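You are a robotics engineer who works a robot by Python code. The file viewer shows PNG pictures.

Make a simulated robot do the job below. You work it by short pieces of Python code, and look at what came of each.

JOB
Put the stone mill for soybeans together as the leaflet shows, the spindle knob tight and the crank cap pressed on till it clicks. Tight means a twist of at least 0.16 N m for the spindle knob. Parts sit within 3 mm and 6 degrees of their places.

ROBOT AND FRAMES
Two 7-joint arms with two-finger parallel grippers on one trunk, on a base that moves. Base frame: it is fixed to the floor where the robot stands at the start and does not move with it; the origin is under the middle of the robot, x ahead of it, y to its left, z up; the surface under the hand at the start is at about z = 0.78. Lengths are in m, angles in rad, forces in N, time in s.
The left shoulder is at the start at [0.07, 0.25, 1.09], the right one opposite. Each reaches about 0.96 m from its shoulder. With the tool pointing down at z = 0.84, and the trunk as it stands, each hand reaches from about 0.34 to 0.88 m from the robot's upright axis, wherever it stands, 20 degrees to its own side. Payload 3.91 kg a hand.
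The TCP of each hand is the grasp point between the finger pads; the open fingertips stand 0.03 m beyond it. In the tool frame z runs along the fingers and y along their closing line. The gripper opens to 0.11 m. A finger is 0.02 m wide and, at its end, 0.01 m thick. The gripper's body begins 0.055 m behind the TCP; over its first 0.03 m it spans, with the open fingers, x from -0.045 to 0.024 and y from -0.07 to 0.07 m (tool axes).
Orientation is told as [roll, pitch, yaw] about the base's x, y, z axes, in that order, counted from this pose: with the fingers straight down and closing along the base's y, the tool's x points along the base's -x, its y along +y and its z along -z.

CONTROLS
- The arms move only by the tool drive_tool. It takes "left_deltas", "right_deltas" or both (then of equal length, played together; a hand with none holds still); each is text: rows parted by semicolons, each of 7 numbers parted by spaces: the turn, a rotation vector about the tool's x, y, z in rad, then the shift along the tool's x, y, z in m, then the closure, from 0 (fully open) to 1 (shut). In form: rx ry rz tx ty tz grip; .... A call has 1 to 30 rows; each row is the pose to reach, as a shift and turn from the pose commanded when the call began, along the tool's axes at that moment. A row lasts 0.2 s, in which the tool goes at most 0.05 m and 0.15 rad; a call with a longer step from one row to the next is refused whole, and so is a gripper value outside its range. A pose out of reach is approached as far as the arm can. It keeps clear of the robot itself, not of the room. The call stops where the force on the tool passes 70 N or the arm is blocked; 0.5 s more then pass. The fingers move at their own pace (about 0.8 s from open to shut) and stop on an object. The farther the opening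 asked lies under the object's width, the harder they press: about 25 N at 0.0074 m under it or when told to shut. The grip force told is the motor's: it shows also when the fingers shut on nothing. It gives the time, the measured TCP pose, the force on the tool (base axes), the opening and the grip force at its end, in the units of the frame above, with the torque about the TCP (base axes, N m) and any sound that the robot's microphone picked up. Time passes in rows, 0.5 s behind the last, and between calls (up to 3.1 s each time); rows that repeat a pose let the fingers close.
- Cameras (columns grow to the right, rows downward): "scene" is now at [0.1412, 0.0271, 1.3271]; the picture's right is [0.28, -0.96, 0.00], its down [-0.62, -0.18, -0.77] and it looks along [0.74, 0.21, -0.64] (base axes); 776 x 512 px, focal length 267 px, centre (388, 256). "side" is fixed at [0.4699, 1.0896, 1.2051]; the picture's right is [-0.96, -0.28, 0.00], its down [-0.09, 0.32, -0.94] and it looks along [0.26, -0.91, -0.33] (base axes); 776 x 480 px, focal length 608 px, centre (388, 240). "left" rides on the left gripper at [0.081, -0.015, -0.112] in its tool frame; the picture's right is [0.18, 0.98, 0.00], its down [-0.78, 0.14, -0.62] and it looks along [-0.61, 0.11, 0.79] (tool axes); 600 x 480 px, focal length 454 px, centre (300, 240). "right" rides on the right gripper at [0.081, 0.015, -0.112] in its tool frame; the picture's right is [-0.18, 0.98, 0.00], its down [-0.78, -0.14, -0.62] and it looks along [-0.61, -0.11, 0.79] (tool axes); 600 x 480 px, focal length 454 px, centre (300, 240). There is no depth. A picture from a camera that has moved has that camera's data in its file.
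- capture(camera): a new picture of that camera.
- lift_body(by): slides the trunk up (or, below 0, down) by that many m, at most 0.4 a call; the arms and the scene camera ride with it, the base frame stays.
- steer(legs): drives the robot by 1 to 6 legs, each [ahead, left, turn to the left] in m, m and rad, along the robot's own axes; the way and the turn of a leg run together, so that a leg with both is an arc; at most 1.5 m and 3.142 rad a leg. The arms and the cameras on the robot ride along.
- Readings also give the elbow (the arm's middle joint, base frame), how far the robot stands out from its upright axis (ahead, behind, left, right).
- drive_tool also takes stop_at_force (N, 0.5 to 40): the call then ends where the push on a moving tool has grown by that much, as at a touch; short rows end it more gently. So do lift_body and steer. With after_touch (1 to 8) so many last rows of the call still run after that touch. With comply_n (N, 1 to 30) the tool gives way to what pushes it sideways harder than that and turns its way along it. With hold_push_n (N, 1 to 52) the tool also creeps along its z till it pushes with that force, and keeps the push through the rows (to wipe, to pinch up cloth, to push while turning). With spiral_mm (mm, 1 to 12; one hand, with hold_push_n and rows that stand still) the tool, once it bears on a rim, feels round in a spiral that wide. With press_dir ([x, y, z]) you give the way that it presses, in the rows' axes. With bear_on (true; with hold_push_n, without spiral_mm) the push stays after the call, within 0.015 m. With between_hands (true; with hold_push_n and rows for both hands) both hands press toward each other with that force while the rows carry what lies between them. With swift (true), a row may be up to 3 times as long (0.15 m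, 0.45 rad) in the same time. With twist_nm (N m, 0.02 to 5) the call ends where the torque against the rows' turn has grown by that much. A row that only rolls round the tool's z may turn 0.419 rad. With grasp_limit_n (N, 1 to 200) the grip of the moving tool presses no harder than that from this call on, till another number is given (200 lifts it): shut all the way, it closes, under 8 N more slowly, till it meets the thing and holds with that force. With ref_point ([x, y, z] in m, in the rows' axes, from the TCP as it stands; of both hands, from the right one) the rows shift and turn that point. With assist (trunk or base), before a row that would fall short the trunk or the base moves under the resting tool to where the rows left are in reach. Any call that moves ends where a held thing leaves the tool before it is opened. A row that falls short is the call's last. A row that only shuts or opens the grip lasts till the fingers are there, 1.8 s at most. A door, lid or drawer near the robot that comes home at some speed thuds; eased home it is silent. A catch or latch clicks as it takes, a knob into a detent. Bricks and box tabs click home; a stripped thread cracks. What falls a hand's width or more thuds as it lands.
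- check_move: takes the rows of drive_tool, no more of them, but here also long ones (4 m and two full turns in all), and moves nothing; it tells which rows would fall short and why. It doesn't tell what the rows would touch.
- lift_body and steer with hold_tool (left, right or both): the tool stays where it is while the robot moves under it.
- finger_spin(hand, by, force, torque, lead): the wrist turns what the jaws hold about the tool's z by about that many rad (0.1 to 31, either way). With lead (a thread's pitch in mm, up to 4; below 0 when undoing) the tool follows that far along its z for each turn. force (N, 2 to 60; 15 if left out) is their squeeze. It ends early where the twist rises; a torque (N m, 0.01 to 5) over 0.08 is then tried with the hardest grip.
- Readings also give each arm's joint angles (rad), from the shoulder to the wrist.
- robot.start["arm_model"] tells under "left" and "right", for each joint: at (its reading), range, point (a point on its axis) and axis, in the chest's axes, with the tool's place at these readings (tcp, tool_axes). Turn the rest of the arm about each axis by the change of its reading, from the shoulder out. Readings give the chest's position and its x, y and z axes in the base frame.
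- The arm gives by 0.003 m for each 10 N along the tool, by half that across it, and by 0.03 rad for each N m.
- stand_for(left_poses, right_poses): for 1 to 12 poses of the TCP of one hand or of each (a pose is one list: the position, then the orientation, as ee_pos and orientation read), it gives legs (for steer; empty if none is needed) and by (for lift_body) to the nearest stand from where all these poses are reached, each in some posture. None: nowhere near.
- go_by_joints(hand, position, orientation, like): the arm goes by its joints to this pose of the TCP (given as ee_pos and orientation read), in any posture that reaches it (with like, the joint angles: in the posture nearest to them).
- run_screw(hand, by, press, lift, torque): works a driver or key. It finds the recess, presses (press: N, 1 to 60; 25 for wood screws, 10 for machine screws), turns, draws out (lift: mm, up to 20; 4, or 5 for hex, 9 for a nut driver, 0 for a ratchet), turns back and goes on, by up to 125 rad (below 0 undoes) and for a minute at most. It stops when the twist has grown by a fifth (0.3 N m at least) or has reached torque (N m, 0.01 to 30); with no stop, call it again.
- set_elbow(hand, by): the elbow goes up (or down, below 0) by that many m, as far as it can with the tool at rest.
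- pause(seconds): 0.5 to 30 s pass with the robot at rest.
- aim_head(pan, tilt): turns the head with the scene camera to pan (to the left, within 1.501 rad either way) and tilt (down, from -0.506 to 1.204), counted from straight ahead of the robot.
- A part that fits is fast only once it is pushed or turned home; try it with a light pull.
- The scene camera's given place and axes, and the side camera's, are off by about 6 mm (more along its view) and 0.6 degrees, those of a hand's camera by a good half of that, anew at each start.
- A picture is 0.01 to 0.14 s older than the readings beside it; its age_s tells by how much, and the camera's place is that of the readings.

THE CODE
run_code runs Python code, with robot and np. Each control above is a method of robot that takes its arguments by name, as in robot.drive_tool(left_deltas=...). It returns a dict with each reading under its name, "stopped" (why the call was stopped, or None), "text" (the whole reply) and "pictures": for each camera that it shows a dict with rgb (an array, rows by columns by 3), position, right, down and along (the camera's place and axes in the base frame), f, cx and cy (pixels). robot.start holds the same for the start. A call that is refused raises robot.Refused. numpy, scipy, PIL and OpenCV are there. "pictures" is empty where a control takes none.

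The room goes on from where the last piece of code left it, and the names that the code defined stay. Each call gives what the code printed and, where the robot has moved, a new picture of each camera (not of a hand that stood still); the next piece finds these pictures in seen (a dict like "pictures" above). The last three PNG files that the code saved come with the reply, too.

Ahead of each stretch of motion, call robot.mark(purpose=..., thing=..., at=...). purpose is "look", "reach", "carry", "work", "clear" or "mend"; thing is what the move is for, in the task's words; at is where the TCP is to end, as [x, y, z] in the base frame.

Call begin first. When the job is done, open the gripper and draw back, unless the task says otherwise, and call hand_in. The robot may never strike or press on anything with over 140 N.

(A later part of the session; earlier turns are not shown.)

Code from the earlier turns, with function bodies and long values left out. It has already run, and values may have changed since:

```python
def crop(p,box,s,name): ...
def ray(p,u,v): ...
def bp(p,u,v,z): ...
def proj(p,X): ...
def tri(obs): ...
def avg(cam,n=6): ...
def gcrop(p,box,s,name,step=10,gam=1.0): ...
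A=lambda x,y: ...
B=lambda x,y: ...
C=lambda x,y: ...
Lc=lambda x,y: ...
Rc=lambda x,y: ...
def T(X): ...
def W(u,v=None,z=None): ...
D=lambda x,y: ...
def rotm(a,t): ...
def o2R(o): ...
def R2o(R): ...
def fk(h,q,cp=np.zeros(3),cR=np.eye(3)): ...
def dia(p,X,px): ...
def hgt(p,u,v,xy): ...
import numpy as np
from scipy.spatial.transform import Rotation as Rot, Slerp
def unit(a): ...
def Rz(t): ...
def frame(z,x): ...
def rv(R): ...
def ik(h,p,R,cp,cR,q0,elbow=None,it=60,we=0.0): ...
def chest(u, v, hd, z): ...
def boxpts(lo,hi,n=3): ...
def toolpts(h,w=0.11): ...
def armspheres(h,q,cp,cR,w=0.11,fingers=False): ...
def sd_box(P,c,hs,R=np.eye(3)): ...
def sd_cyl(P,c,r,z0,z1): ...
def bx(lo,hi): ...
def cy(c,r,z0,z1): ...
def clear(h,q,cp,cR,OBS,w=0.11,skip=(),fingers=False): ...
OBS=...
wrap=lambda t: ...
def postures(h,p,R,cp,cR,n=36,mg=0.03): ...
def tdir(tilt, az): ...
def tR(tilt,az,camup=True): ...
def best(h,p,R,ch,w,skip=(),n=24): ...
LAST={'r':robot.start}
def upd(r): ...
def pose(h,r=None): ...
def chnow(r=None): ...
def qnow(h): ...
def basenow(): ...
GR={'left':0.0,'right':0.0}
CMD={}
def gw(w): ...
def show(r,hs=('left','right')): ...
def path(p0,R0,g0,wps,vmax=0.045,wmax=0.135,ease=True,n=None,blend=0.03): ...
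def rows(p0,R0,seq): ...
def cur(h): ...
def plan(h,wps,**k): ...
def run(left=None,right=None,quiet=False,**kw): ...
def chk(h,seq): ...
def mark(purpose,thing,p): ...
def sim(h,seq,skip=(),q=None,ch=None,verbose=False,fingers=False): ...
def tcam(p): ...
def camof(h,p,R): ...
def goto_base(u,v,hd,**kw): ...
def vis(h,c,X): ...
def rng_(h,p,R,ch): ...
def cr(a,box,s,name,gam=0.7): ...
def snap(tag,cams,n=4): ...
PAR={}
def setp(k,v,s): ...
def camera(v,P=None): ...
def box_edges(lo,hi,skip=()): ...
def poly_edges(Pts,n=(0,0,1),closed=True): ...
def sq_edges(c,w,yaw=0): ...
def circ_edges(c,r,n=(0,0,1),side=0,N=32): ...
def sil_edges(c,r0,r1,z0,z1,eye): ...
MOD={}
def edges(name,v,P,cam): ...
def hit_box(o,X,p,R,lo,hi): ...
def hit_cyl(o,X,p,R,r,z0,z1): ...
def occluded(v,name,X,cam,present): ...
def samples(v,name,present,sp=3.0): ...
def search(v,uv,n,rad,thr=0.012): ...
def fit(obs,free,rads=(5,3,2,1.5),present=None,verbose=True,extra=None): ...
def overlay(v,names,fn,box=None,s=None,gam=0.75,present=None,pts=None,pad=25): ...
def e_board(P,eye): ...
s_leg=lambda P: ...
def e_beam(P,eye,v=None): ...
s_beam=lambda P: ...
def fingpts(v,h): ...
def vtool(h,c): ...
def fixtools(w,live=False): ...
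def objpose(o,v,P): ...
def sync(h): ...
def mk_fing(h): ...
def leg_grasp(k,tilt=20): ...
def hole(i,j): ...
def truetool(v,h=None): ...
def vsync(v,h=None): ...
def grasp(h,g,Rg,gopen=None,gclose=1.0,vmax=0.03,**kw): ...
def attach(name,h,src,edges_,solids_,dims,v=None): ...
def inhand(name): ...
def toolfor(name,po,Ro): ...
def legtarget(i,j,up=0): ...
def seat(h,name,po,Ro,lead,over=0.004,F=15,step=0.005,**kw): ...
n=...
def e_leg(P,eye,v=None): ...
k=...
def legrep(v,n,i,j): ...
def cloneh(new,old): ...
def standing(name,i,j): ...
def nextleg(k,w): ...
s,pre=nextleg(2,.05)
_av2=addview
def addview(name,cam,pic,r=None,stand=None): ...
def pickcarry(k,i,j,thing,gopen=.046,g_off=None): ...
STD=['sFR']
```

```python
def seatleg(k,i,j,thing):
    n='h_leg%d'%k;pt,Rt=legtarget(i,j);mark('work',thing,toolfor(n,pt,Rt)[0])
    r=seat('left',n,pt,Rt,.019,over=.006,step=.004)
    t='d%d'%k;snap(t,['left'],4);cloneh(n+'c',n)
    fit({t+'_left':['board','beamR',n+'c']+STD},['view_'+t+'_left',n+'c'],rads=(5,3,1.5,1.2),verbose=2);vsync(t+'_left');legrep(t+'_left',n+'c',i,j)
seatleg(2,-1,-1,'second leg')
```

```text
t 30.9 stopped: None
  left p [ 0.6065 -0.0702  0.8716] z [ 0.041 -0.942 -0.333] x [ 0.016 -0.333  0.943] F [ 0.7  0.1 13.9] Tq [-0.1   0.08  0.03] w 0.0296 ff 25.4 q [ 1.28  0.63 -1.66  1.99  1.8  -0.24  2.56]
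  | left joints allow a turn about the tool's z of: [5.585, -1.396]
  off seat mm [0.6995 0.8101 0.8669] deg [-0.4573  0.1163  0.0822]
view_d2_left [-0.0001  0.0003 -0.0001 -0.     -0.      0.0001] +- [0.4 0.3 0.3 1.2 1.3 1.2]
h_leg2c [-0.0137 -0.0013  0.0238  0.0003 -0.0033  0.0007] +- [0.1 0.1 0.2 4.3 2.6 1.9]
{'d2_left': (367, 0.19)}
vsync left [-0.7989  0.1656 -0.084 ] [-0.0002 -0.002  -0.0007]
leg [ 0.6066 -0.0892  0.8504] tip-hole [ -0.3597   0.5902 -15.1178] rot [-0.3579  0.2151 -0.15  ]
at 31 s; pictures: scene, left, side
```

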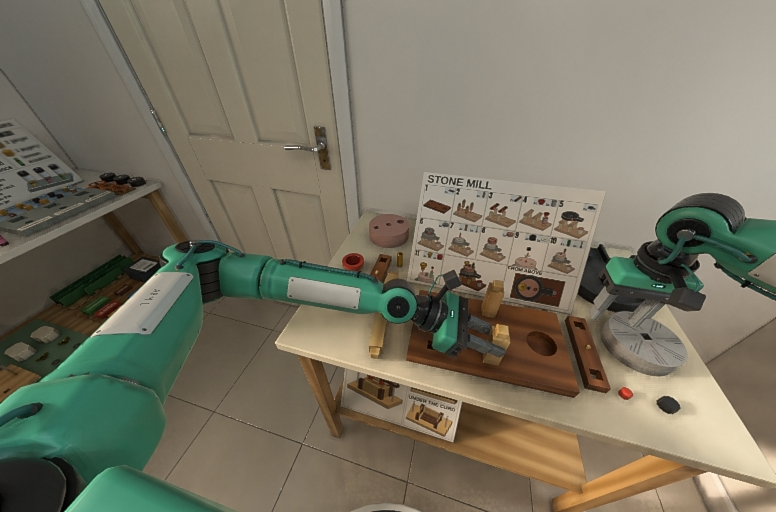

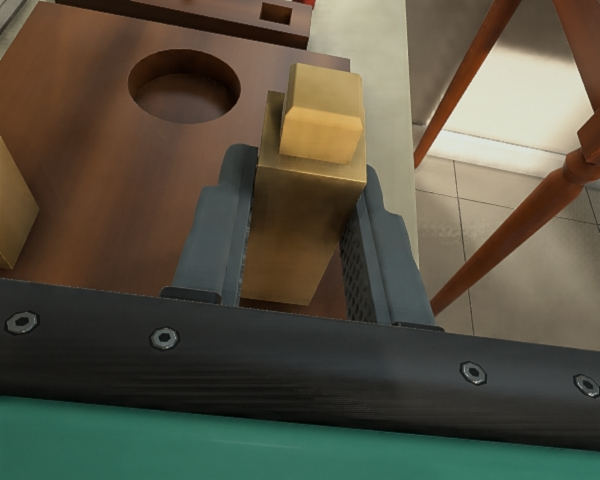

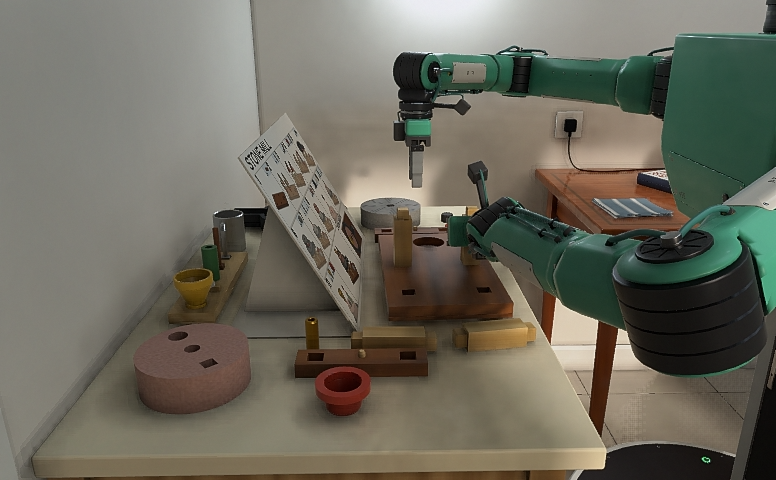

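```python
standing('sNR',-1,-1);STD.append('sNR')
pa,Ra=cur('left')
s,pre=nextleg(3,.05)
CMD['left']=(pa-[0,0,.0069],Ra)
q=sim('left',s,fingers=True)
for (i,j) in((-1,1),(1,1)):
    ph,Rh=toolfor('h_leg2',*legtarget(i,j,.0));print(i,j,[(round(np.degrees(a)),x.round(2).tolist()) for a,x in postures('left',ph,Rh,*chnow()) if x[5]<0 and x[0]>0 and a<0])
mark('reach','third leg',pre)
r=run(left=s)
snap('a3',['left','side','scene'],4)
fit({'a3_left':['board','leg3','leg4','beamL']},['view_a3_left'],rads=(5,3,1.5),verbose=2);vsync('a3_left')
fit({'a3_side':['board','sFR','sNR'],'a3_scene':['board','sFR','sNR']},['view_a3_scene','sFR','sNR'],rads=(2,1.5));print(legtarget(1,-1)[0],legtarget(-1,-1)[0])
overlay('a3_left',['board','leg3','leg4','beamL'],'a.png',box=(0,0,600,340));overlay('a3_side',['sFR','sNR'],'b.png')
```

```text
sim left rows 20 worst (0.0081, 'sNR', 'fing', 0) ikerr 0.0002 q [ 1.74  0.73 -1.9   2.36  1.16 -1.42  1.85]
-1 1 [(-180, [0.23, -0.01, -0.04, 2.06, 1.25, -1.73, 2.28]), (-170, [0.24, 0.13, -0.14, 2.06, 1.33, -1.58, 2.32]), (-160, [0.27, 0.27, -0.24, 2.06, 1.41, -1.43, 2.35]), (-150, [0.32, 0.41, -0.36, 2.06, 1.49, -1.28, 2.37]), (-140, [0.38, 0.54, -0.49, 2.06, 1.57, -1.12, 2.37]), (-130, [0.48, 0.67, -0.64, 2.06, 1.66, -0.97, 2.37]), (-120, [0.6, 0.77, -0.82, 2.06, 1.76, -0.81, 2.34]), (-110, [0.77, 0.86, -1.04, 2.06, 1.88, -0.66, 2.28]), (-100, [0.98, 0.92, -1.3, 2.06, 2.05, -0.52, 2.18]), (-90, [1.22, 0.94, -1.59, 2.06, 2.31, -0.39, 1.98]), (-80, [1.46, 0.91, -1.88, 2.06, 2.74, -0.3, 1.61]), (-60, [1.83, 0.76, -2.35, 2.06, -2.45, -0.36, 0.63]), (-50, [1.95, 0.65, -2.53, 2.06, -2.13, -0.47, 0.38])]
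1 1 [(-180, [0.48, -0.01, -0.02, 1.68, 1.24, -1.7, 2.15]), (-170, [0.49, 0.11, -0.14, 1.68, 1.36, -1.57, 2.18]), (-160, [0.52, 0.24, -0.27, 1.68, 1.47, -1.44, 2.2]), (-150, [0.56, 0.36, -0.4, 1.68, 1.58, -1.31, 2.21]), (-140, [0.62, 0.47, -0.55, 1.68, 1.69, -1.17, 2.2]), (-130, [0.71, 0.57, -0.71, 1.68, 1.82, -1.04, 2.17]), (-120, [0.82, 0.66, -0.89, 1.68, 1.96, -0.91, 2.12]), (-110, [0.95, 0.72, -1.1, 1.68, 2.13, -0.8, 2.04]), (-100, [1.11, 0.77, -1.33, 1.68, 2.33, -0.69, 1.92]), (-90, [1.29, 0.78, -1.58, 1.68, 2.58, -0.6, 1.75]), (-60, [1.76, 0.65, -2.26, 1.68, -2.75, -0.57, 1.02]), (-50, [1.86, 0.57, -2.44, 1.68, -2.47, -0.64, 0.81])]
t 35.2 stopped: None
  left p [0.5636 0.1459 0.8728] z [ 0.339  0.061 -0.939] x [-0.928 -0.141 -0.344] F [0.5 0.  0. ] Tq [-0.02 -0.01  0.01] w 0.0503 ff 0.1 q [ 1.75  0.72 -1.9   2.37  1.17 -1.43  1.87]
  | left joints allow a turn about the tool's z of: [5.061, -1.222]
view_a3_left [ 0.0014  0.0013 -0.      0.0013 -0.0012  0.0006] +- [0.2 0.2 0.1 0.7 0.6 0.7]
{'a3_left': (595, 0.23)}
vsync left [-1.2258 -1.7067  2.4287] [ 0.0057  0.0002 -0.0092]
sFR [ 0.7263 -0.085   0.8497  0.0441  0.0026  0.0045] +- [ 0.4  0.5  0.5 17.  11.3  9.1]
sNR [ 0.6065 -0.0905  0.8496  0.0379  0.0018 -0.0005] +- [ 0.3  0.4  0.4 14.1  9.4  7.8]
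{'a3_side': (309, 0.19), 'a3_scene': (288, 0.14)}
[ 0.7266 -0.0846  0.8494] [ 0.6067 -0.0901  0.8494]
a.png a3_left box (0, 0, 600, 340) scale 2.167
b.png a3_side box (367, 180, 506, 296) scale 8.000
at 35 s; pictures: scene, left, side, a.png, b.png
```

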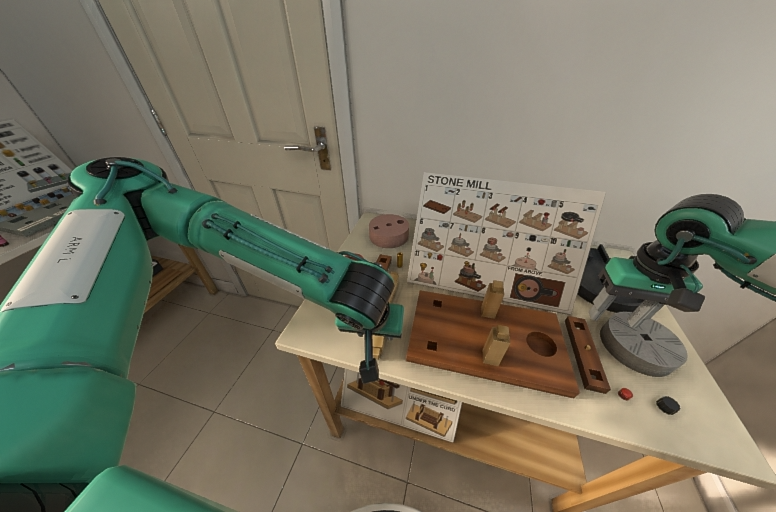

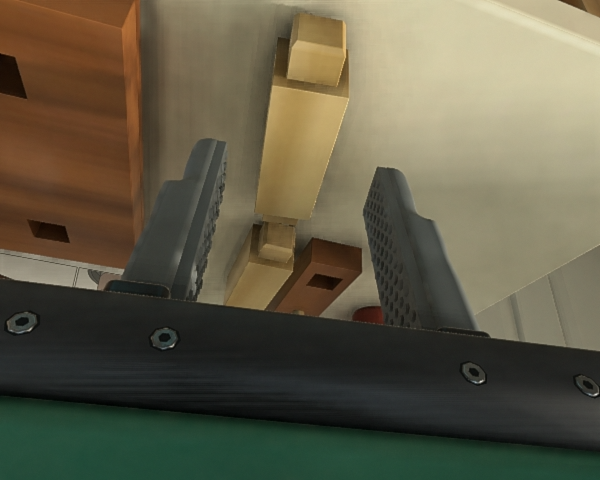

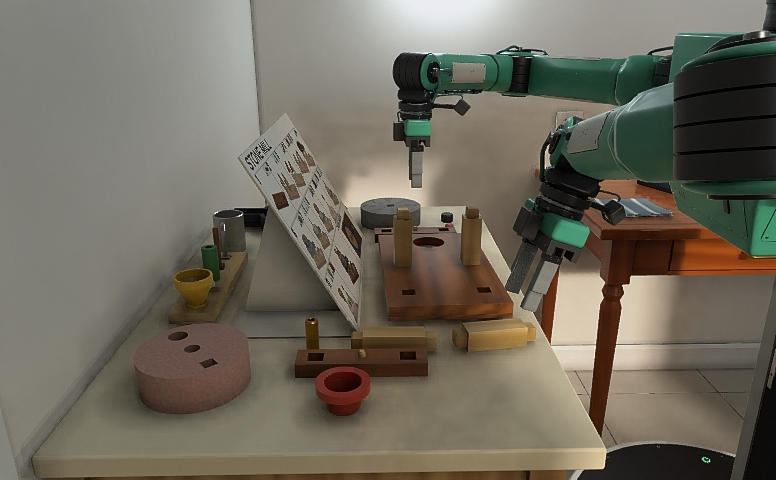

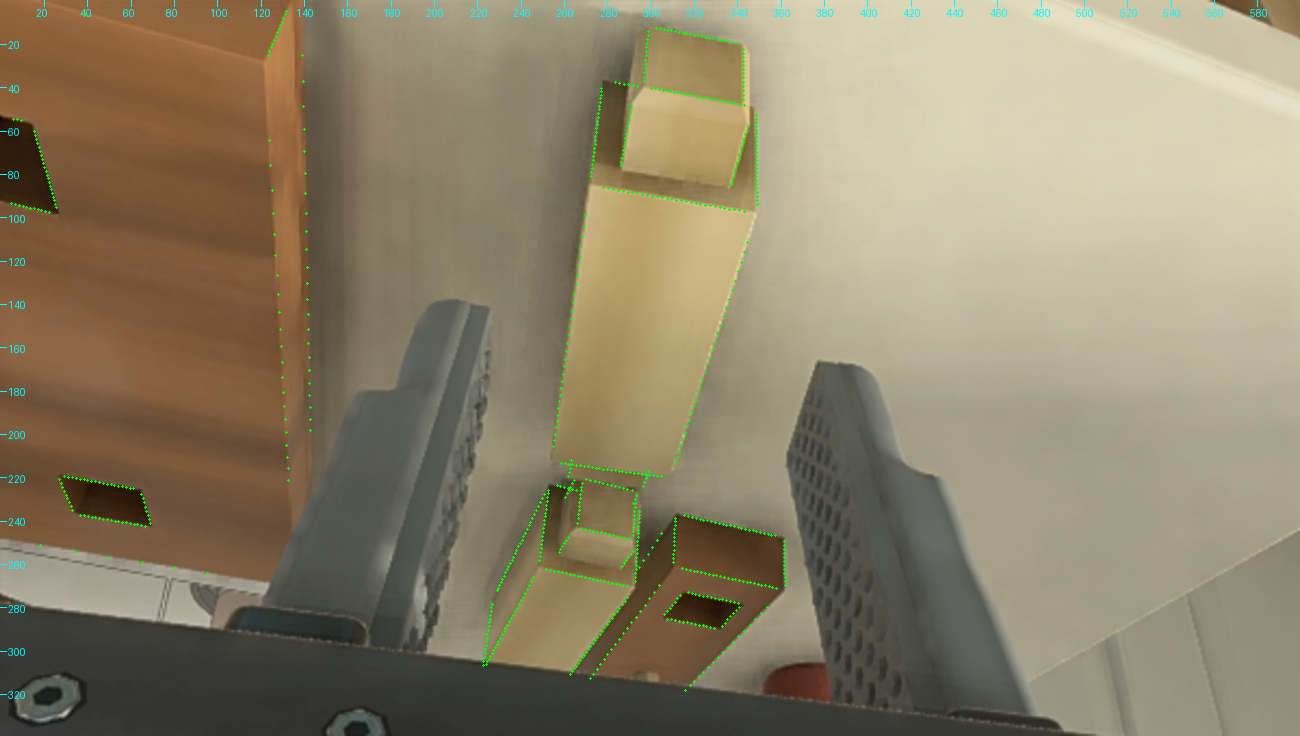

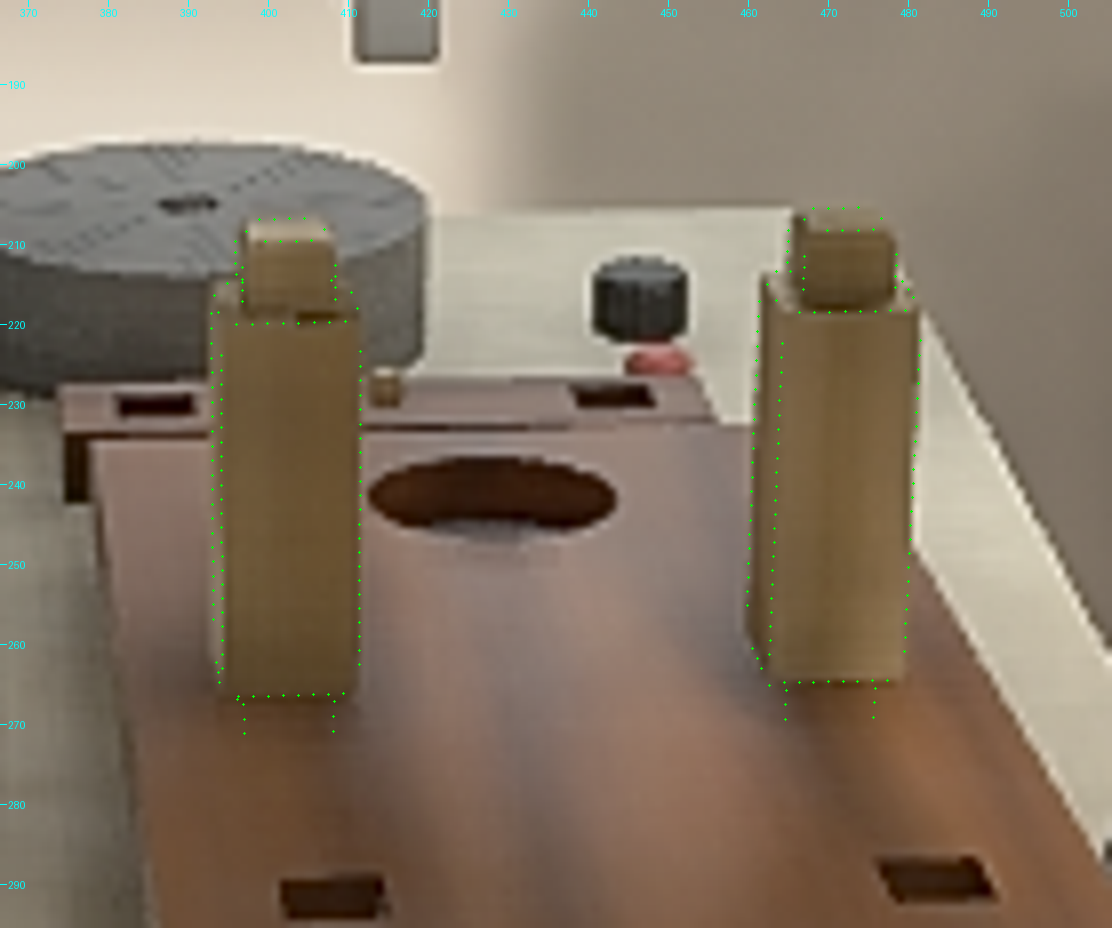

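```python
pickcarry(3,-1,1,'third leg')
```

```text
grip 0.0291 24.9 None [ 0.7831 -0.8641  2.    ]
sim left rows 19 worst (0.0668, 'board', 'body', 0) ikerr 0.0000 q [ 1.24  0.94 -1.55  2.09  2.21 -0.42  2.13]
t 41.4 stopped: None
  left p [0.6022 0.0505 0.8947] z [ 0.052 -0.935 -0.351] x [ 0.017 -0.351  0.936] F [-0.  -0.1 -0.7] Tq [-0.02 -0.02  0.03] w 0.0291 ff 24.9 q [ 1.23  0.95 -1.53  2.1   2.16 -0.42  2.17]
  | left joints allow a turn about the tool's z of: [5.411, -1.396]
view_b3_left [-0.      0.0009  0.0006 -0.0013 -0.0007 -0.0012] +- [0.3 0.3 0.3 1.2 1.2 0.9]
h_leg3 [-0.0131 -0.0013  0.0244 -0.0051  0.0007 -0.0005] +- [0.1 0.1 0.2 4.  1.6 1.5]
{'b3_left': (404, 0.15)}
vsync left [ 1.8986  0.6721 -0.1398] [ 0.0027 -0.0002  0.008 ]
leg [0.6035 0.0301 0.873 ] tip-hole [2.3204 0.834  7.4604] rot [ 0.4539 -0.025   0.7488]
a.png b3_left box (0, 0, 600, 350) scale 2.167
at 41 s; pictures: scene, left, side, a.png
```

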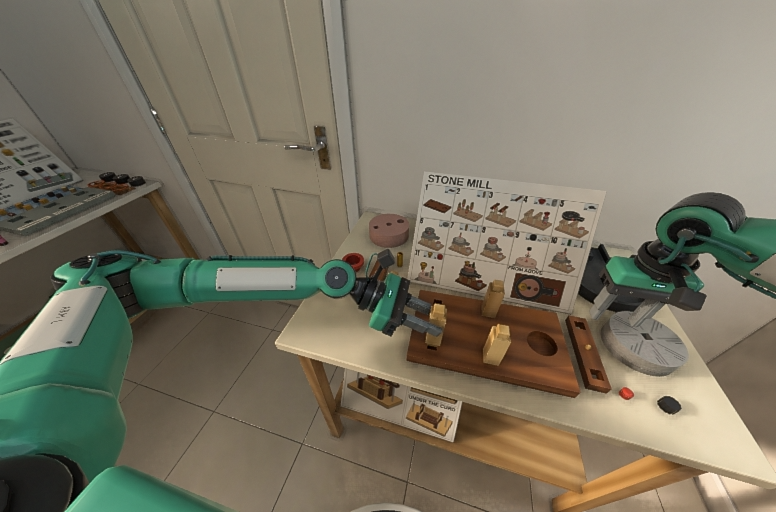

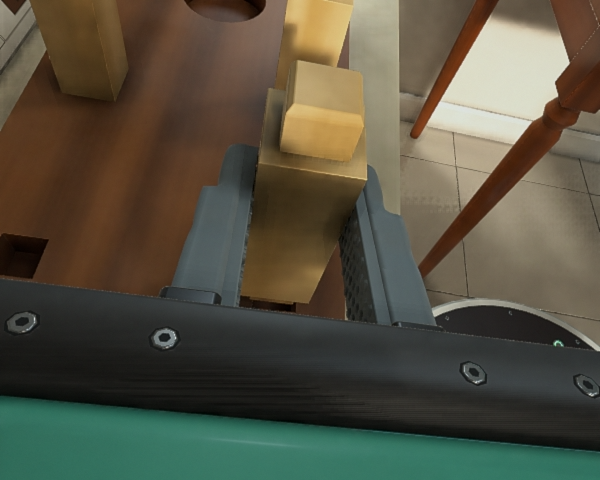

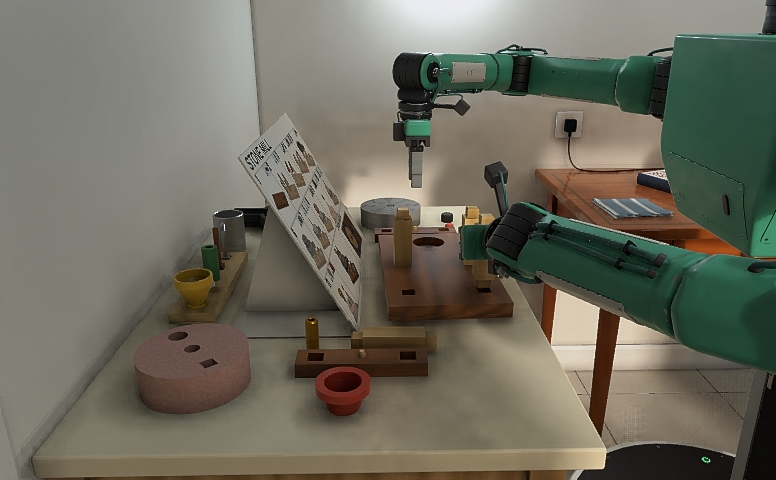

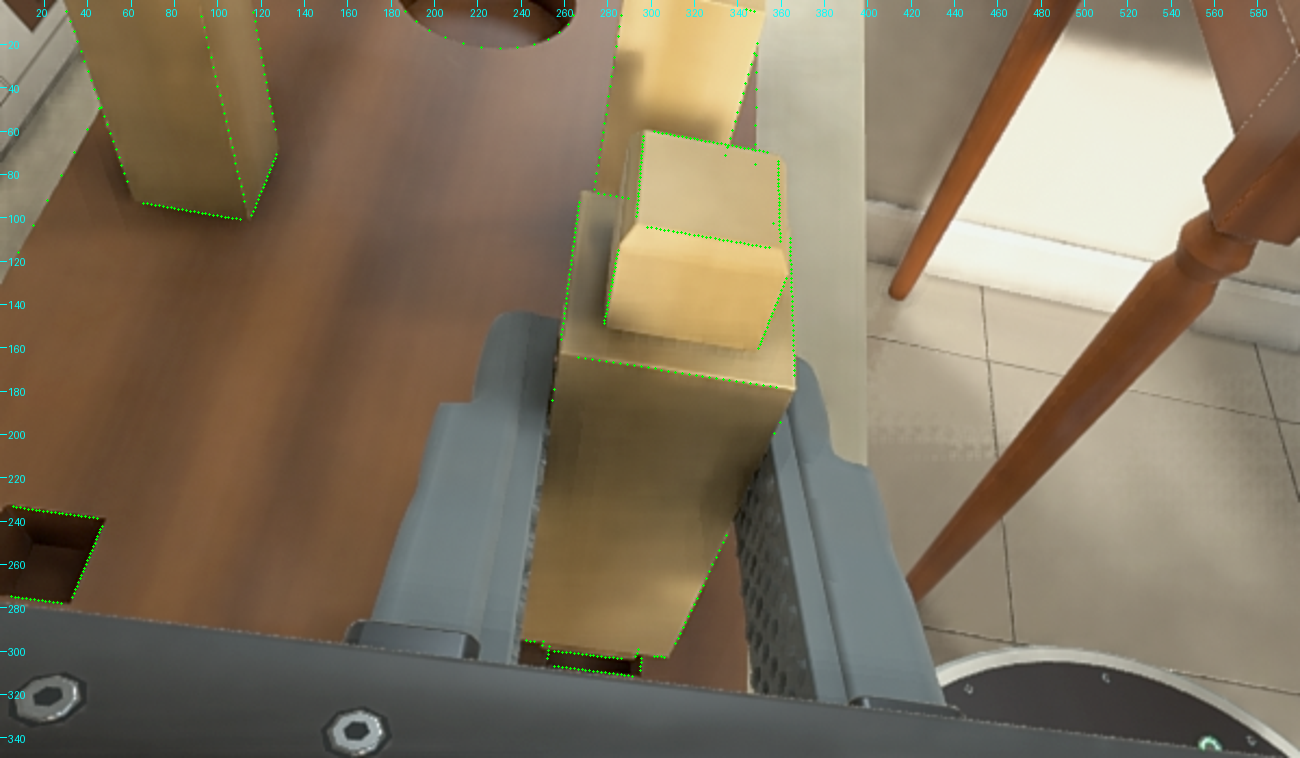

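```python
def seat(h,name,po,Ro,lead,over=0.004,F=15,step=0.005,**kw):
    p,R=toolfor(name,po,Ro);s=[(p+[0,0,lead],R,GR[h])]
    zs=np.linspace(lead,-over,int(np.ceil((lead+over)/step))+1)[1:]
    s+=[(p+[0,0,z],R,GR[h]) for z in zs]
    r=run(**{h:s},stop_at_force=F,**kw);TRUECMD[h]=None if r['stopped'] else s[-1][:2]
    sync(h);print('  off seat mm',(CMD[h][0]-p)*1000,'deg',np.degrees(rv(CMD[h][1]@R.T)));return r
TRUECMD={}
seatleg(3,-1,1,'third leg')
```

```text
t 43.8 stopped: stopped in row 8 (left hand): the force on the tool changed by as much as was asked; the commanded pose now lies on the row's line, as far along as the tool got
  left p [0.601  0.0504 0.8715] z [ 0.034 -0.938 -0.344] x [ 0.01  -0.343  0.939] F [ 0.1 -0.   0. ] Tq [ 0.04 -0.01 -0.03] w 0.0291 ff 25.0 q [ 1.15  0.93 -1.5   2.07  2.19 -0.44  2.08]
  | left joints allow a turn about the tool's z of: [5.236, -1.396]
  | stopped in row 8 (left hand): the force on the tool changed by as much as was asked; the commanded pose now lies on the row's line, as far along as the tool got
  off seat mm [2.4263 0.9949 1.3751] deg [-0.0835  0.0339 -0.2367]
view_d3_left [ 0.0004 -0.      0.0014 -0.0003  0.001  -0.0003] +- [0.3 0.4 0.3 1.4 1.4 1.4]
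h_leg3c [-0.013  -0.0011  0.0244 -0.0017  0.0002  0.0065] +- [0.1 0.1 0.2 3.9 2.6 1.8]
{'d3_left': (317, 0.16)}
vsync left [-1.4385 -0.924  -1.0501] [-0.0001 -0.0009 -0.001 ]
leg [0.6019 0.0298 0.8499] tip-hole [  0.3099   0.0091 -15.6636] rot [-0.0728  0.3816 -0.4854]
at 44 s; pictures: scene, left, side
```

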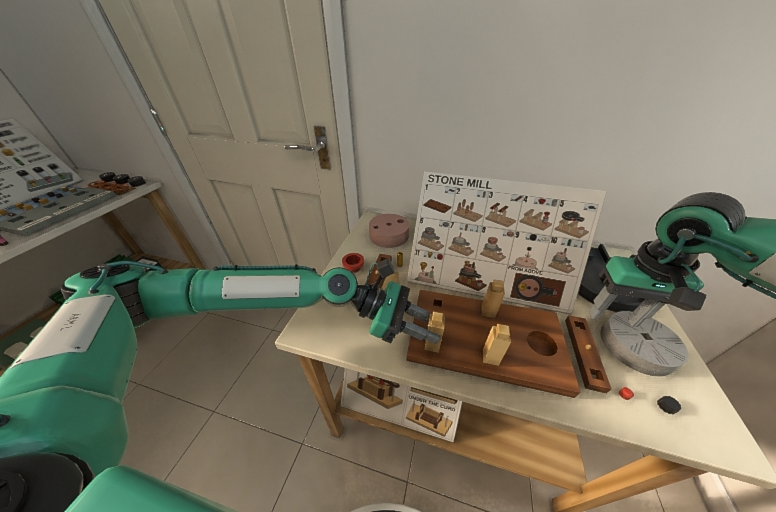

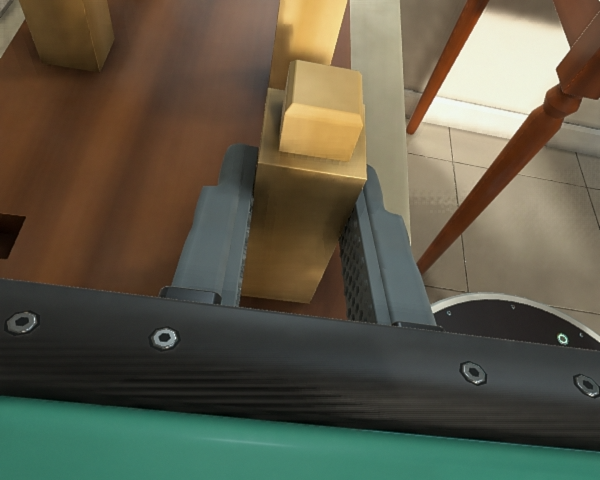

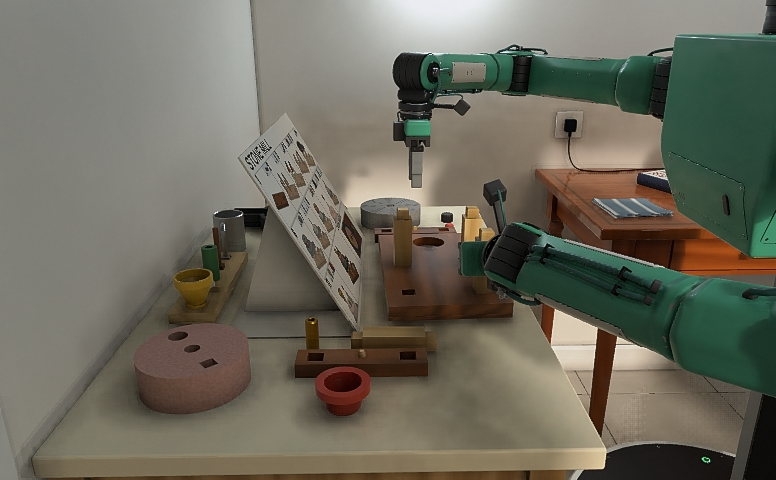

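```python
standing('sNL',-1,1);STD.append('sNL')
OBS['bush']=cy((.858,.164),.008,.78,.828)
def nextleg(k,w,back=.06,off=0):
    p,R=cur('left');g,Rg=leg_grasp(k);pre=g-Rg[:,2]*back+Rg[:,1]*off
    s=[(p,R,gw(.05))]+path(p,R,gw(.05),[(p+[0,.045,.025],R),((p+pre)/2+[0,0.04,.06],Rot.from_rotvec(rv(Rg@R.T)*.45).as_matrix()@R),(pre,Rg,gw(w))])
    if TRUECMD.get('left'): CMD['left']=TRUECMD.pop('left')
    return s,pre
s,pre=nextleg(4,.038,.05,-.0025)
q=sim('left',s,fingers=True,verbose=True)
mark('reach','fourth leg',pre)
r=run(left=s)
snap('a4',['left','side','scene'],4)
fit({'a4_left':['board','leg4','beamL','fing_left']},['view_a4_left','leg4','beamL'],rads=(5,3,1.5),verbose=2);vsync('a4_left')
overlay('a4_left',['board','leg4','beamL','fing_left'],'a.png',box=(0,0,600,340))
```

```text
0 [0.6011 0.0494 0.871 ] [ 1.14  0.93 -1.49  2.05  2.2  -0.45  2.06] 0.0001 (0.0079, 'sNL', 'fing')
1 [0.6011 0.0623 0.8781] [ 1.14  0.96 -1.47  2.06  2.23 -0.48  2.05] 0.0 (0.0079, 'sNL', 'fing')
2 [0.6022 0.0852 0.8908] [ 1.14  1.01 -1.43  2.07  2.27 -0.54  2.01] 0.0 (0.0102, 'sNL', 'fing')
3 [0.6077 0.101  0.8996] [ 1.18  1.03 -1.42  2.05  2.26 -0.64  1.98] 0.0 (0.0249, 'sNL', 'fing')
4 [0.6152 0.1086 0.9038] [ 1.23  1.02 -1.42  2.02  2.22 -0.74  1.94] 0.0 (0.0348, 'sNL', 'fing')
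5 [0.6227 0.1161 0.9079] [ 1.28  1.   -1.43  1.99  2.17 -0.83  1.9 ] 0.0 (0.0427, 'sNL', 'fing')
6 [0.6302 0.1237 0.9121] [ 1.33  0.98 -1.43  1.96  2.13 -0.92  1.86] 0.0 (0.0509, 'sNL', 'fing')
7 [0.6377 0.1312 0.9163] [ 1.37  0.97 -1.44  1.94  2.08 -1.    1.81] 0.0 (0.0593, 'sNL', 'fing')
8 [0.6452 0.1387 0.9204] [ 1.41  0.95 -1.45  1.92  2.03 -1.08  1.76] 0.0 (0.0681, 'sNL', 'fing')
9 [0.6525 0.1459 0.9237] [ 1.45  0.93 -1.46  1.9   1.98 -1.15  1.7 ] 0.0 (0.0769, 'sNL', 'fing')
10 [0.6592 0.15   0.9204] [ 1.48  0.91 -1.47  1.89  1.91 -1.2   1.64] 0.0 (0.0823, 'sNL', 'fing')
11 [0.6653 0.1522 0.913 ] [ 1.5   0.88 -1.5   1.89  1.84 -1.23  1.59] 0.0 (0.0862, 'sNL', 'fing')
12 [0.6714 0.1543 0.9055] [ 1.51  0.86 -1.52  1.89  1.76 -1.26  1.53] 0.0 (0.085, 'table', 'fing')
13 [0.6775 0.1565 0.8981] [ 1.53  0.84 -1.55  1.89  1.67 -1.28  1.48] 0.0 (0.079, 'table', 'fing')
14 [0.6837 0.1587 0.8906] [ 1.54  0.82 -1.58  1.9   1.58 -1.3   1.43] 0.0 (0.0734, 'board', 'fing')
15 [0.6898 0.1608 0.8832] [ 1.56  0.8  -1.61  1.91  1.49 -1.31  1.39] 0.0 (0.0666, 'table', 'fing')
16 [0.6959 0.163  0.8757] [ 1.56  0.78 -1.64  1.93  1.4  -1.31  1.34] 0.0 (0.0603, 'table', 'fing')
17 [0.7021 0.1652 0.8683] [ 1.57  0.77 -1.68  1.94  1.3  -1.32  1.3 ] 0.0 (0.0545, 'table', 'fing')
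18 [0.7064 0.1667 0.863 ] [ 1.58  0.76 -1.7   1.95  1.22 -1.32  1.27] 0.0 (0.0507, 'table', 'fing')
19 [0.7084 0.1674 0.8606] [ 1.58  0.75 -1.72  1.96  1.19 -1.32  1.26] 0.0001 (0.0491, 'table', 'fing')
sim left rows 20 worst (0.0079, 'sNL', 'fing', 0) ikerr 0.0001 q [ 1.58  0.75 -1.72  1.96  1.19 -1.32  1.26]
t 49.0 stopped: None
  left p [0.7064 0.1691 0.8621] z [ 0.343 -0.005 -0.939] x [-0.939  0.016 -0.343] F [0.2 0.  0.3] Tq [-0.04 -0.03  0.02] w 0.0382 ff 0.0 q [ 1.58  0.76 -1.71  1.98  1.18 -1.33  1.27]
  | left joints allow a turn about the tool's z of: [4.363, -1.745]
view_a4_left [ 0.0004 -0.0001  0.      0.0014  0.0011  0.001 ] +- [0.5 0.4 0.8 1.2 1.7 1.8]
leg4 [ 0.7479  0.169   0.7944 -0.0179] +- [0.7 0.3 0.6 2.5]
beamL [0.7908 0.2161 0.7989 0.0018] +- [0.7 0.3 0.7 2.3]
{'a4_left': (565, 0.22)}
vsync left [-1.4471 -0.1751  0.4441] [ 0.0042  0.0034 -0.0006]
a.png a4_left box (0, 0, 600, 340) scale 2.167
at 49 s; pictures: scene, left, side, a.png
```

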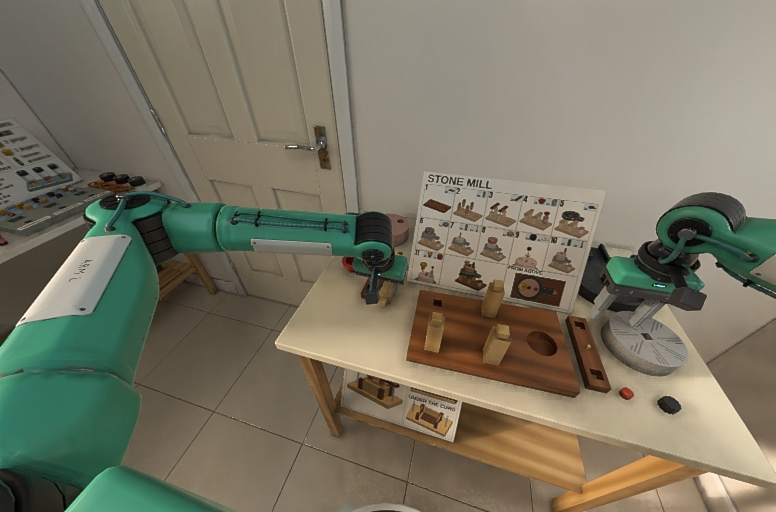

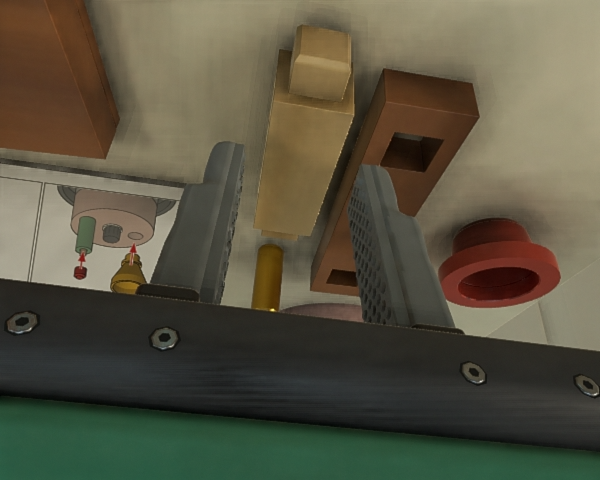

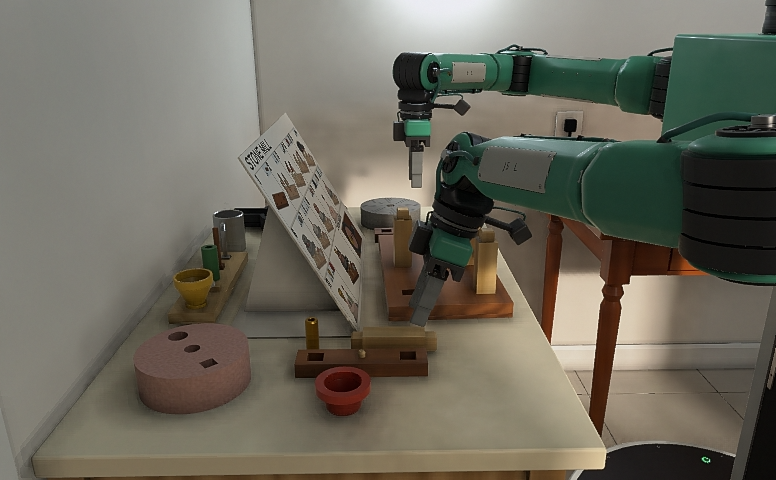

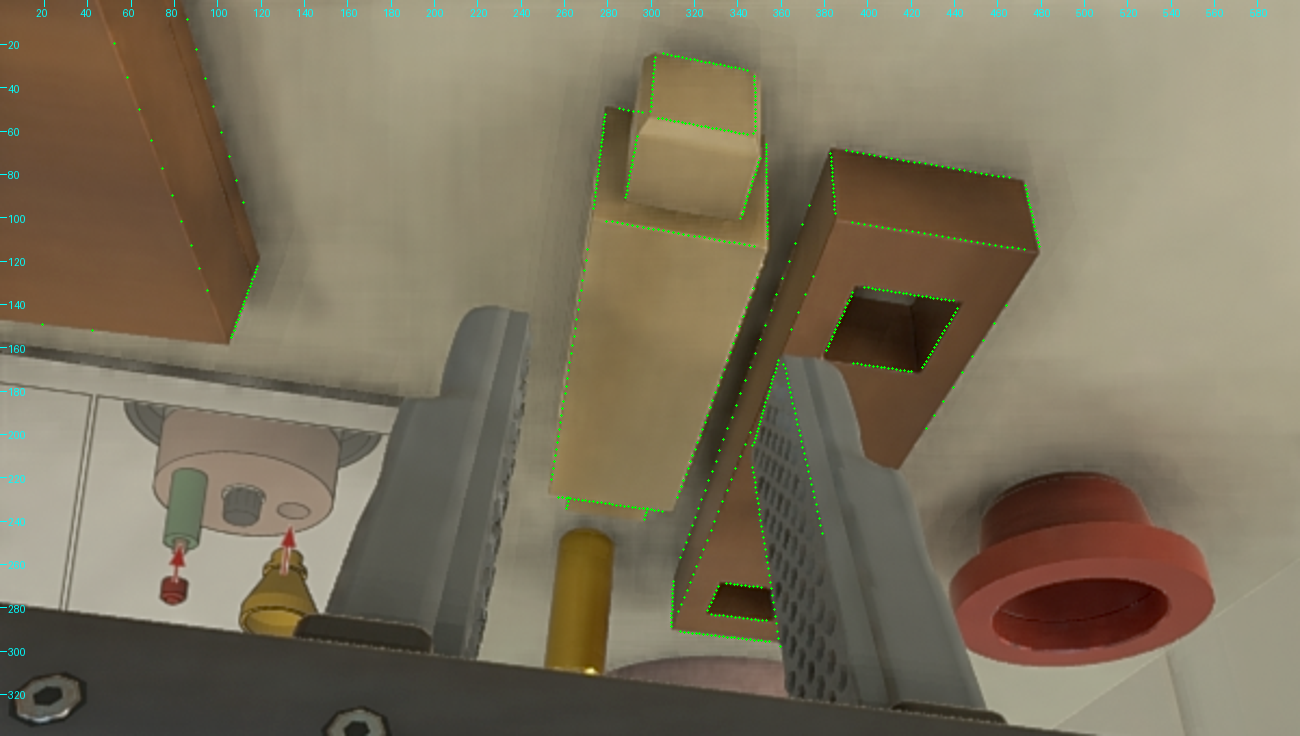

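```python
g,Rg=leg_grasp(4);g=g+Rg[:,1]*-.0027
mark('reach','fourth leg',g)
s=plan('left',[(g-Rg[:,2]*.03,Rg),(g,Rg)],vmax=.02)
r=run(left=s,stop_at_force=6)
assert r['stopped'] is None
r=run(left=[(g,Rg,1.0)])
assert .027<r['left_grip_width']<.031
PAR['leg4'][:3]+=Rg[:,1]*-.0027
k,i,j,thing=4,1,1,'fourth leg'
n='h_leg%d'%k;attach(n,'left','leg%d'%k,e_leg,s_leg,['d_leg','d_tip']);PAR[n][4]=.002
ph,Rh=toolfor(n,*legtarget(i,j,.023));ph=ph+[-.0015,0,0]
mid=g*.4+ph*.6;mid[2]=.935;mid[0]=.71
s=plan('left',[(g+[-.005,0,.065],Rg),(mid,Rot.from_rotvec(rv(Rh@Rg.T)*.75).as_matrix()@Rg),(ph+[0,0,.025],Rh),(ph,Rh)])
sim('left',s)
t_,Q_=inhand(n);LP=boxpts([-.058,-.015,-.015],[.058,.015,.015])@Q_.T+t_
print([min((round(float(f(LP@R.T+p).min()),3),k_) for k_,f in OBS.items()) for p,R,_ in s])
```

```text
t 51.2 stopped: stopped in row 4 (left hand): the force on the tool changed by as much as was asked; the commanded pose now lies on the row's line, as far along as the tool got
  left p [0.7206 0.1682 0.831 ] z [ 0.343 -0.003 -0.939] x [-0.939  0.017 -0.343] F [-0.1  0.3  0.3] Tq [0.01 0.01 0.02] w 0.0382 ff 0.1 q [ 1.55  0.74 -1.74  1.93  1.15 -1.28  1.26]
  | left joints allow a turn about the tool's z of: [4.363, -2.443]
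  | stopped in row 4 (left hand): the force on the tool changed by as much as was asked; the commanded pose now lies on the row's line, as far along as the tool got
Traceback (most recent call last):
  File "code35", line 6, in <module>
    assert r['stopped'] is None
           ^^^^^^^^^^^^^^^^^^^^
AssertionError
at 51 s; pictures: scene, left, side
```

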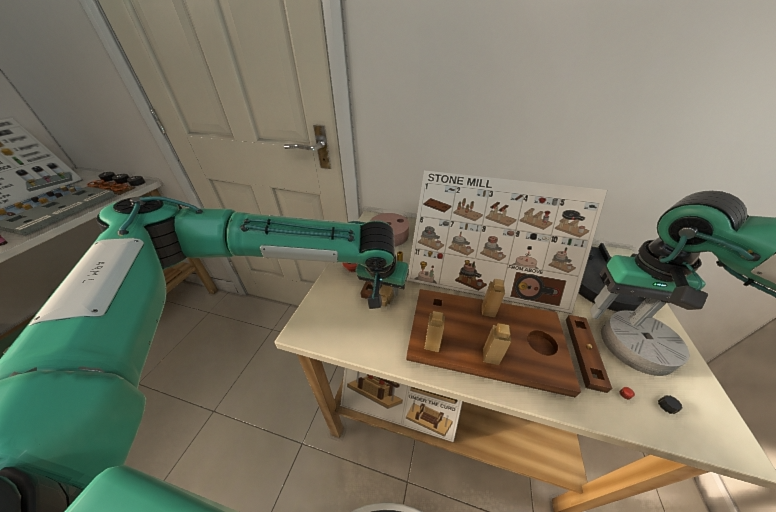

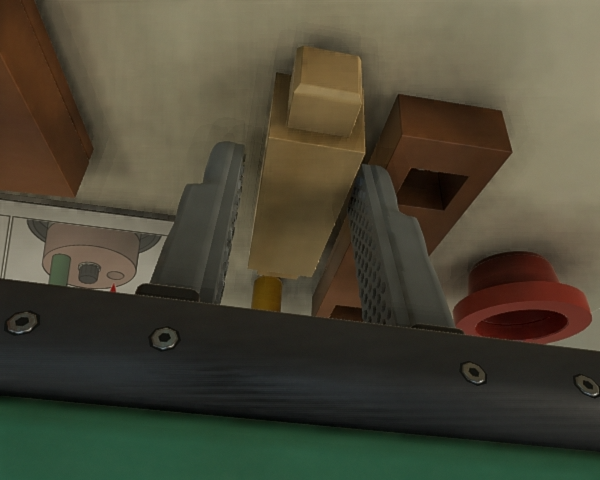

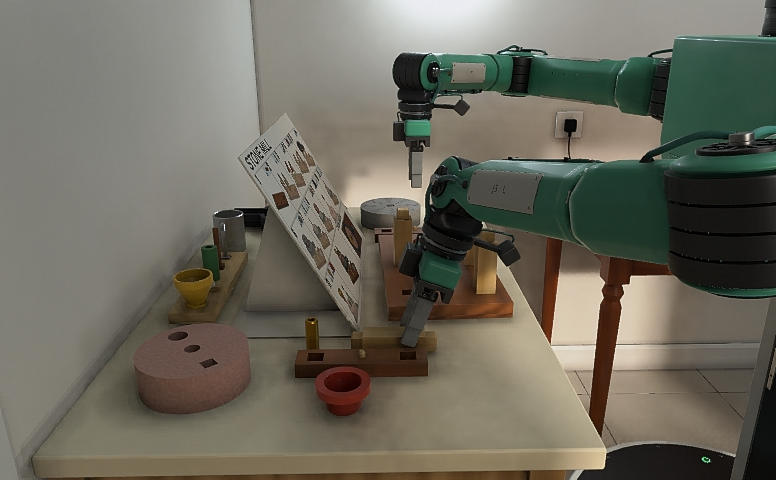

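```python
snap('a4b',['left'],4)
fit({'a4b_left':['board','leg4','beamL','fing_left']},['view_a4b_left','leg4','beamL'],rads=(4,2,1.5),verbose=2);vsync('a4b_left')
p,R=cur('left');print(p,g,(p-g)@R)
w=LAST['r']['left_grip_width']
print('inner',p+R@[.01,w/2,.03],'outer',p+R@[.01,w/2+.01,.03])
overlay('a4b_left',['board','leg4','beamL','fing_left'],'a.png',box=(190,100,450,260),pts=[p+R@[.01,s*(w/2+t),z] for s in(-1,1) for t in(0,.01,.012) for z in(.03,.02,.01)])
```

```text
view_a4b_left [ 0.0011  0.0001  0.0004 -0.0001  0.0014  0.0007] +- [0.5 0.4 0.8 1.3 1.8 1.7]
leg4 [ 0.7473  0.169   0.7945 -0.0163] +- [0.7 0.3 0.6 2.3]
beamL [0.7905 0.2164 0.7984 0.0043] +- [0.7 0.3 0.7 2.3]
{'a4b_left': (559, 0.27)}
[0.7192 0.1675 0.8305] [0.7258 0.1667 0.8136] [ 0.0005  0.0008 -0.0181]
inner [0.7203 0.1867 0.7989] outer [0.7205 0.1967 0.799 ]
a.png a4b_left box (190, 100, 450, 260) scale 5.000
at 51 s; pictures: a.png
```

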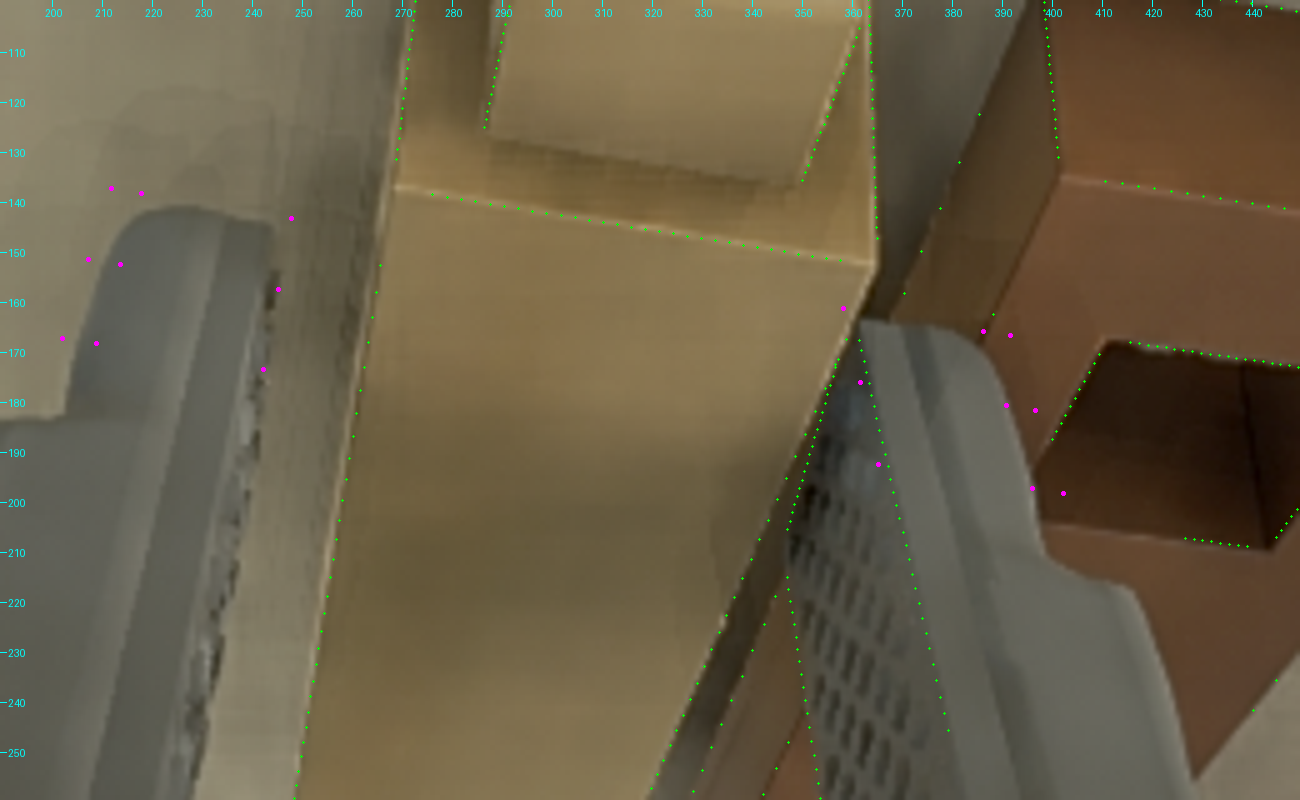

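```python
g,Rg=leg_grasp(4);g=g+Rg[:,1]*-.0045
p,R=cur('left');mark('reach','fourth leg',g)
s=[(g-Rg[:,2]*.0195,Rg,GR['left']),(g-Rg[:,2]*.012,Rg,GR['left']),(g-Rg[:,2]*.005,Rg,GR['left']),(g,Rg,GR['left'])]
r=run(left=s,stop_at_force=6)
assert r['stopped'] is None
r=run(left=[(g,Rg,1.0)])
assert .027<r['left_grip_width']<.031
PAR['leg4'][:3]+=Rg[:,1]*-.0045
k,i,j,thing=4,1,1,'fourth leg'
n='h_leg%d'%k;attach(n,'left','leg%d'%k,e_leg,s_leg,['d_leg','d_tip']);PAR[n][4]=.002
ph,Rh=toolfor(n,*legtarget(i,j,.023));ph=ph+[-.0015,0,0]
mid=g*.4+ph*.6;mid[2]=.935;mid[0]=.71
s=plan('left',[(g+[-.005,-.003,.065],Rg),(mid,Rot.from_rotvec(rv(Rh@Rg.T)*.75).as_matrix()@Rg),(ph+[0,0,.025],Rh),(ph,Rh)])
sim('left',s)
t_,Q_=inhand(n);LP=boxpts([-.058,-.015,-.015],[.058,.015,.015])@Q_.T+t_
print([min((round(float(f(LP@R.T+p).min()),3),k_) for k_,f in OBS.items()) for p,R,_ in s])
```

```text
t 52.7 stopped: None
  left p [0.726  0.1653 0.8138] z [ 0.341 -0.012 -0.94 ] x [-0.94   0.013 -0.341] F [-0.8  0.4 -0.4] Tq [0.03 0.   0.01] w 0.0382 ff 0.0 q [ 1.52  0.73 -1.75  1.9   1.12 -1.25  1.26]
  | left joints allow a turn about the tool's z of: [4.363, -2.618]
t 53.3 stopped: None
  left p [0.7257 0.1641 0.8139] z [ 0.347 -0.009 -0.938] x [-0.938  0.013 -0.347] F [-0.8  0.5  1.5] Tq [ 0.02 -0.05  0.03] w 0.0292 ff 25.4 q [ 1.52  0.73 -1.75  1.9   1.12 -1.25  1.27]
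  | left joints allow a turn about the tool's z of: [4.363, -2.618]
sim left rows 20 worst (0.0706, 'leaf', 'body', 19) ikerr 0.0000 q [ 1.15  0.78 -1.32  1.71  2.29 -0.69  2.  ]
[(0.014, 'table'), (0.024, 'leaf'), (0.031, 'leaf'), (0.032, 'leaf'), (0.033, 'leaf'), (0.035, 'leaf'), (0.038, 'leaf'), (0.041, 'leaf'), (0.046, 'leaf'), (0.051, 'leaf'), (0.049, 'board'), (0.046, 'board'), (0.044, 'board'), (0.04, 'board'), (0.036, 'board'), (0.033, 'board'), (0.032, 'board'), (0.029, 'board'), (0.019, 'board'), (0.005, 'board')]
at 53 s; pictures: scene, left, side
```

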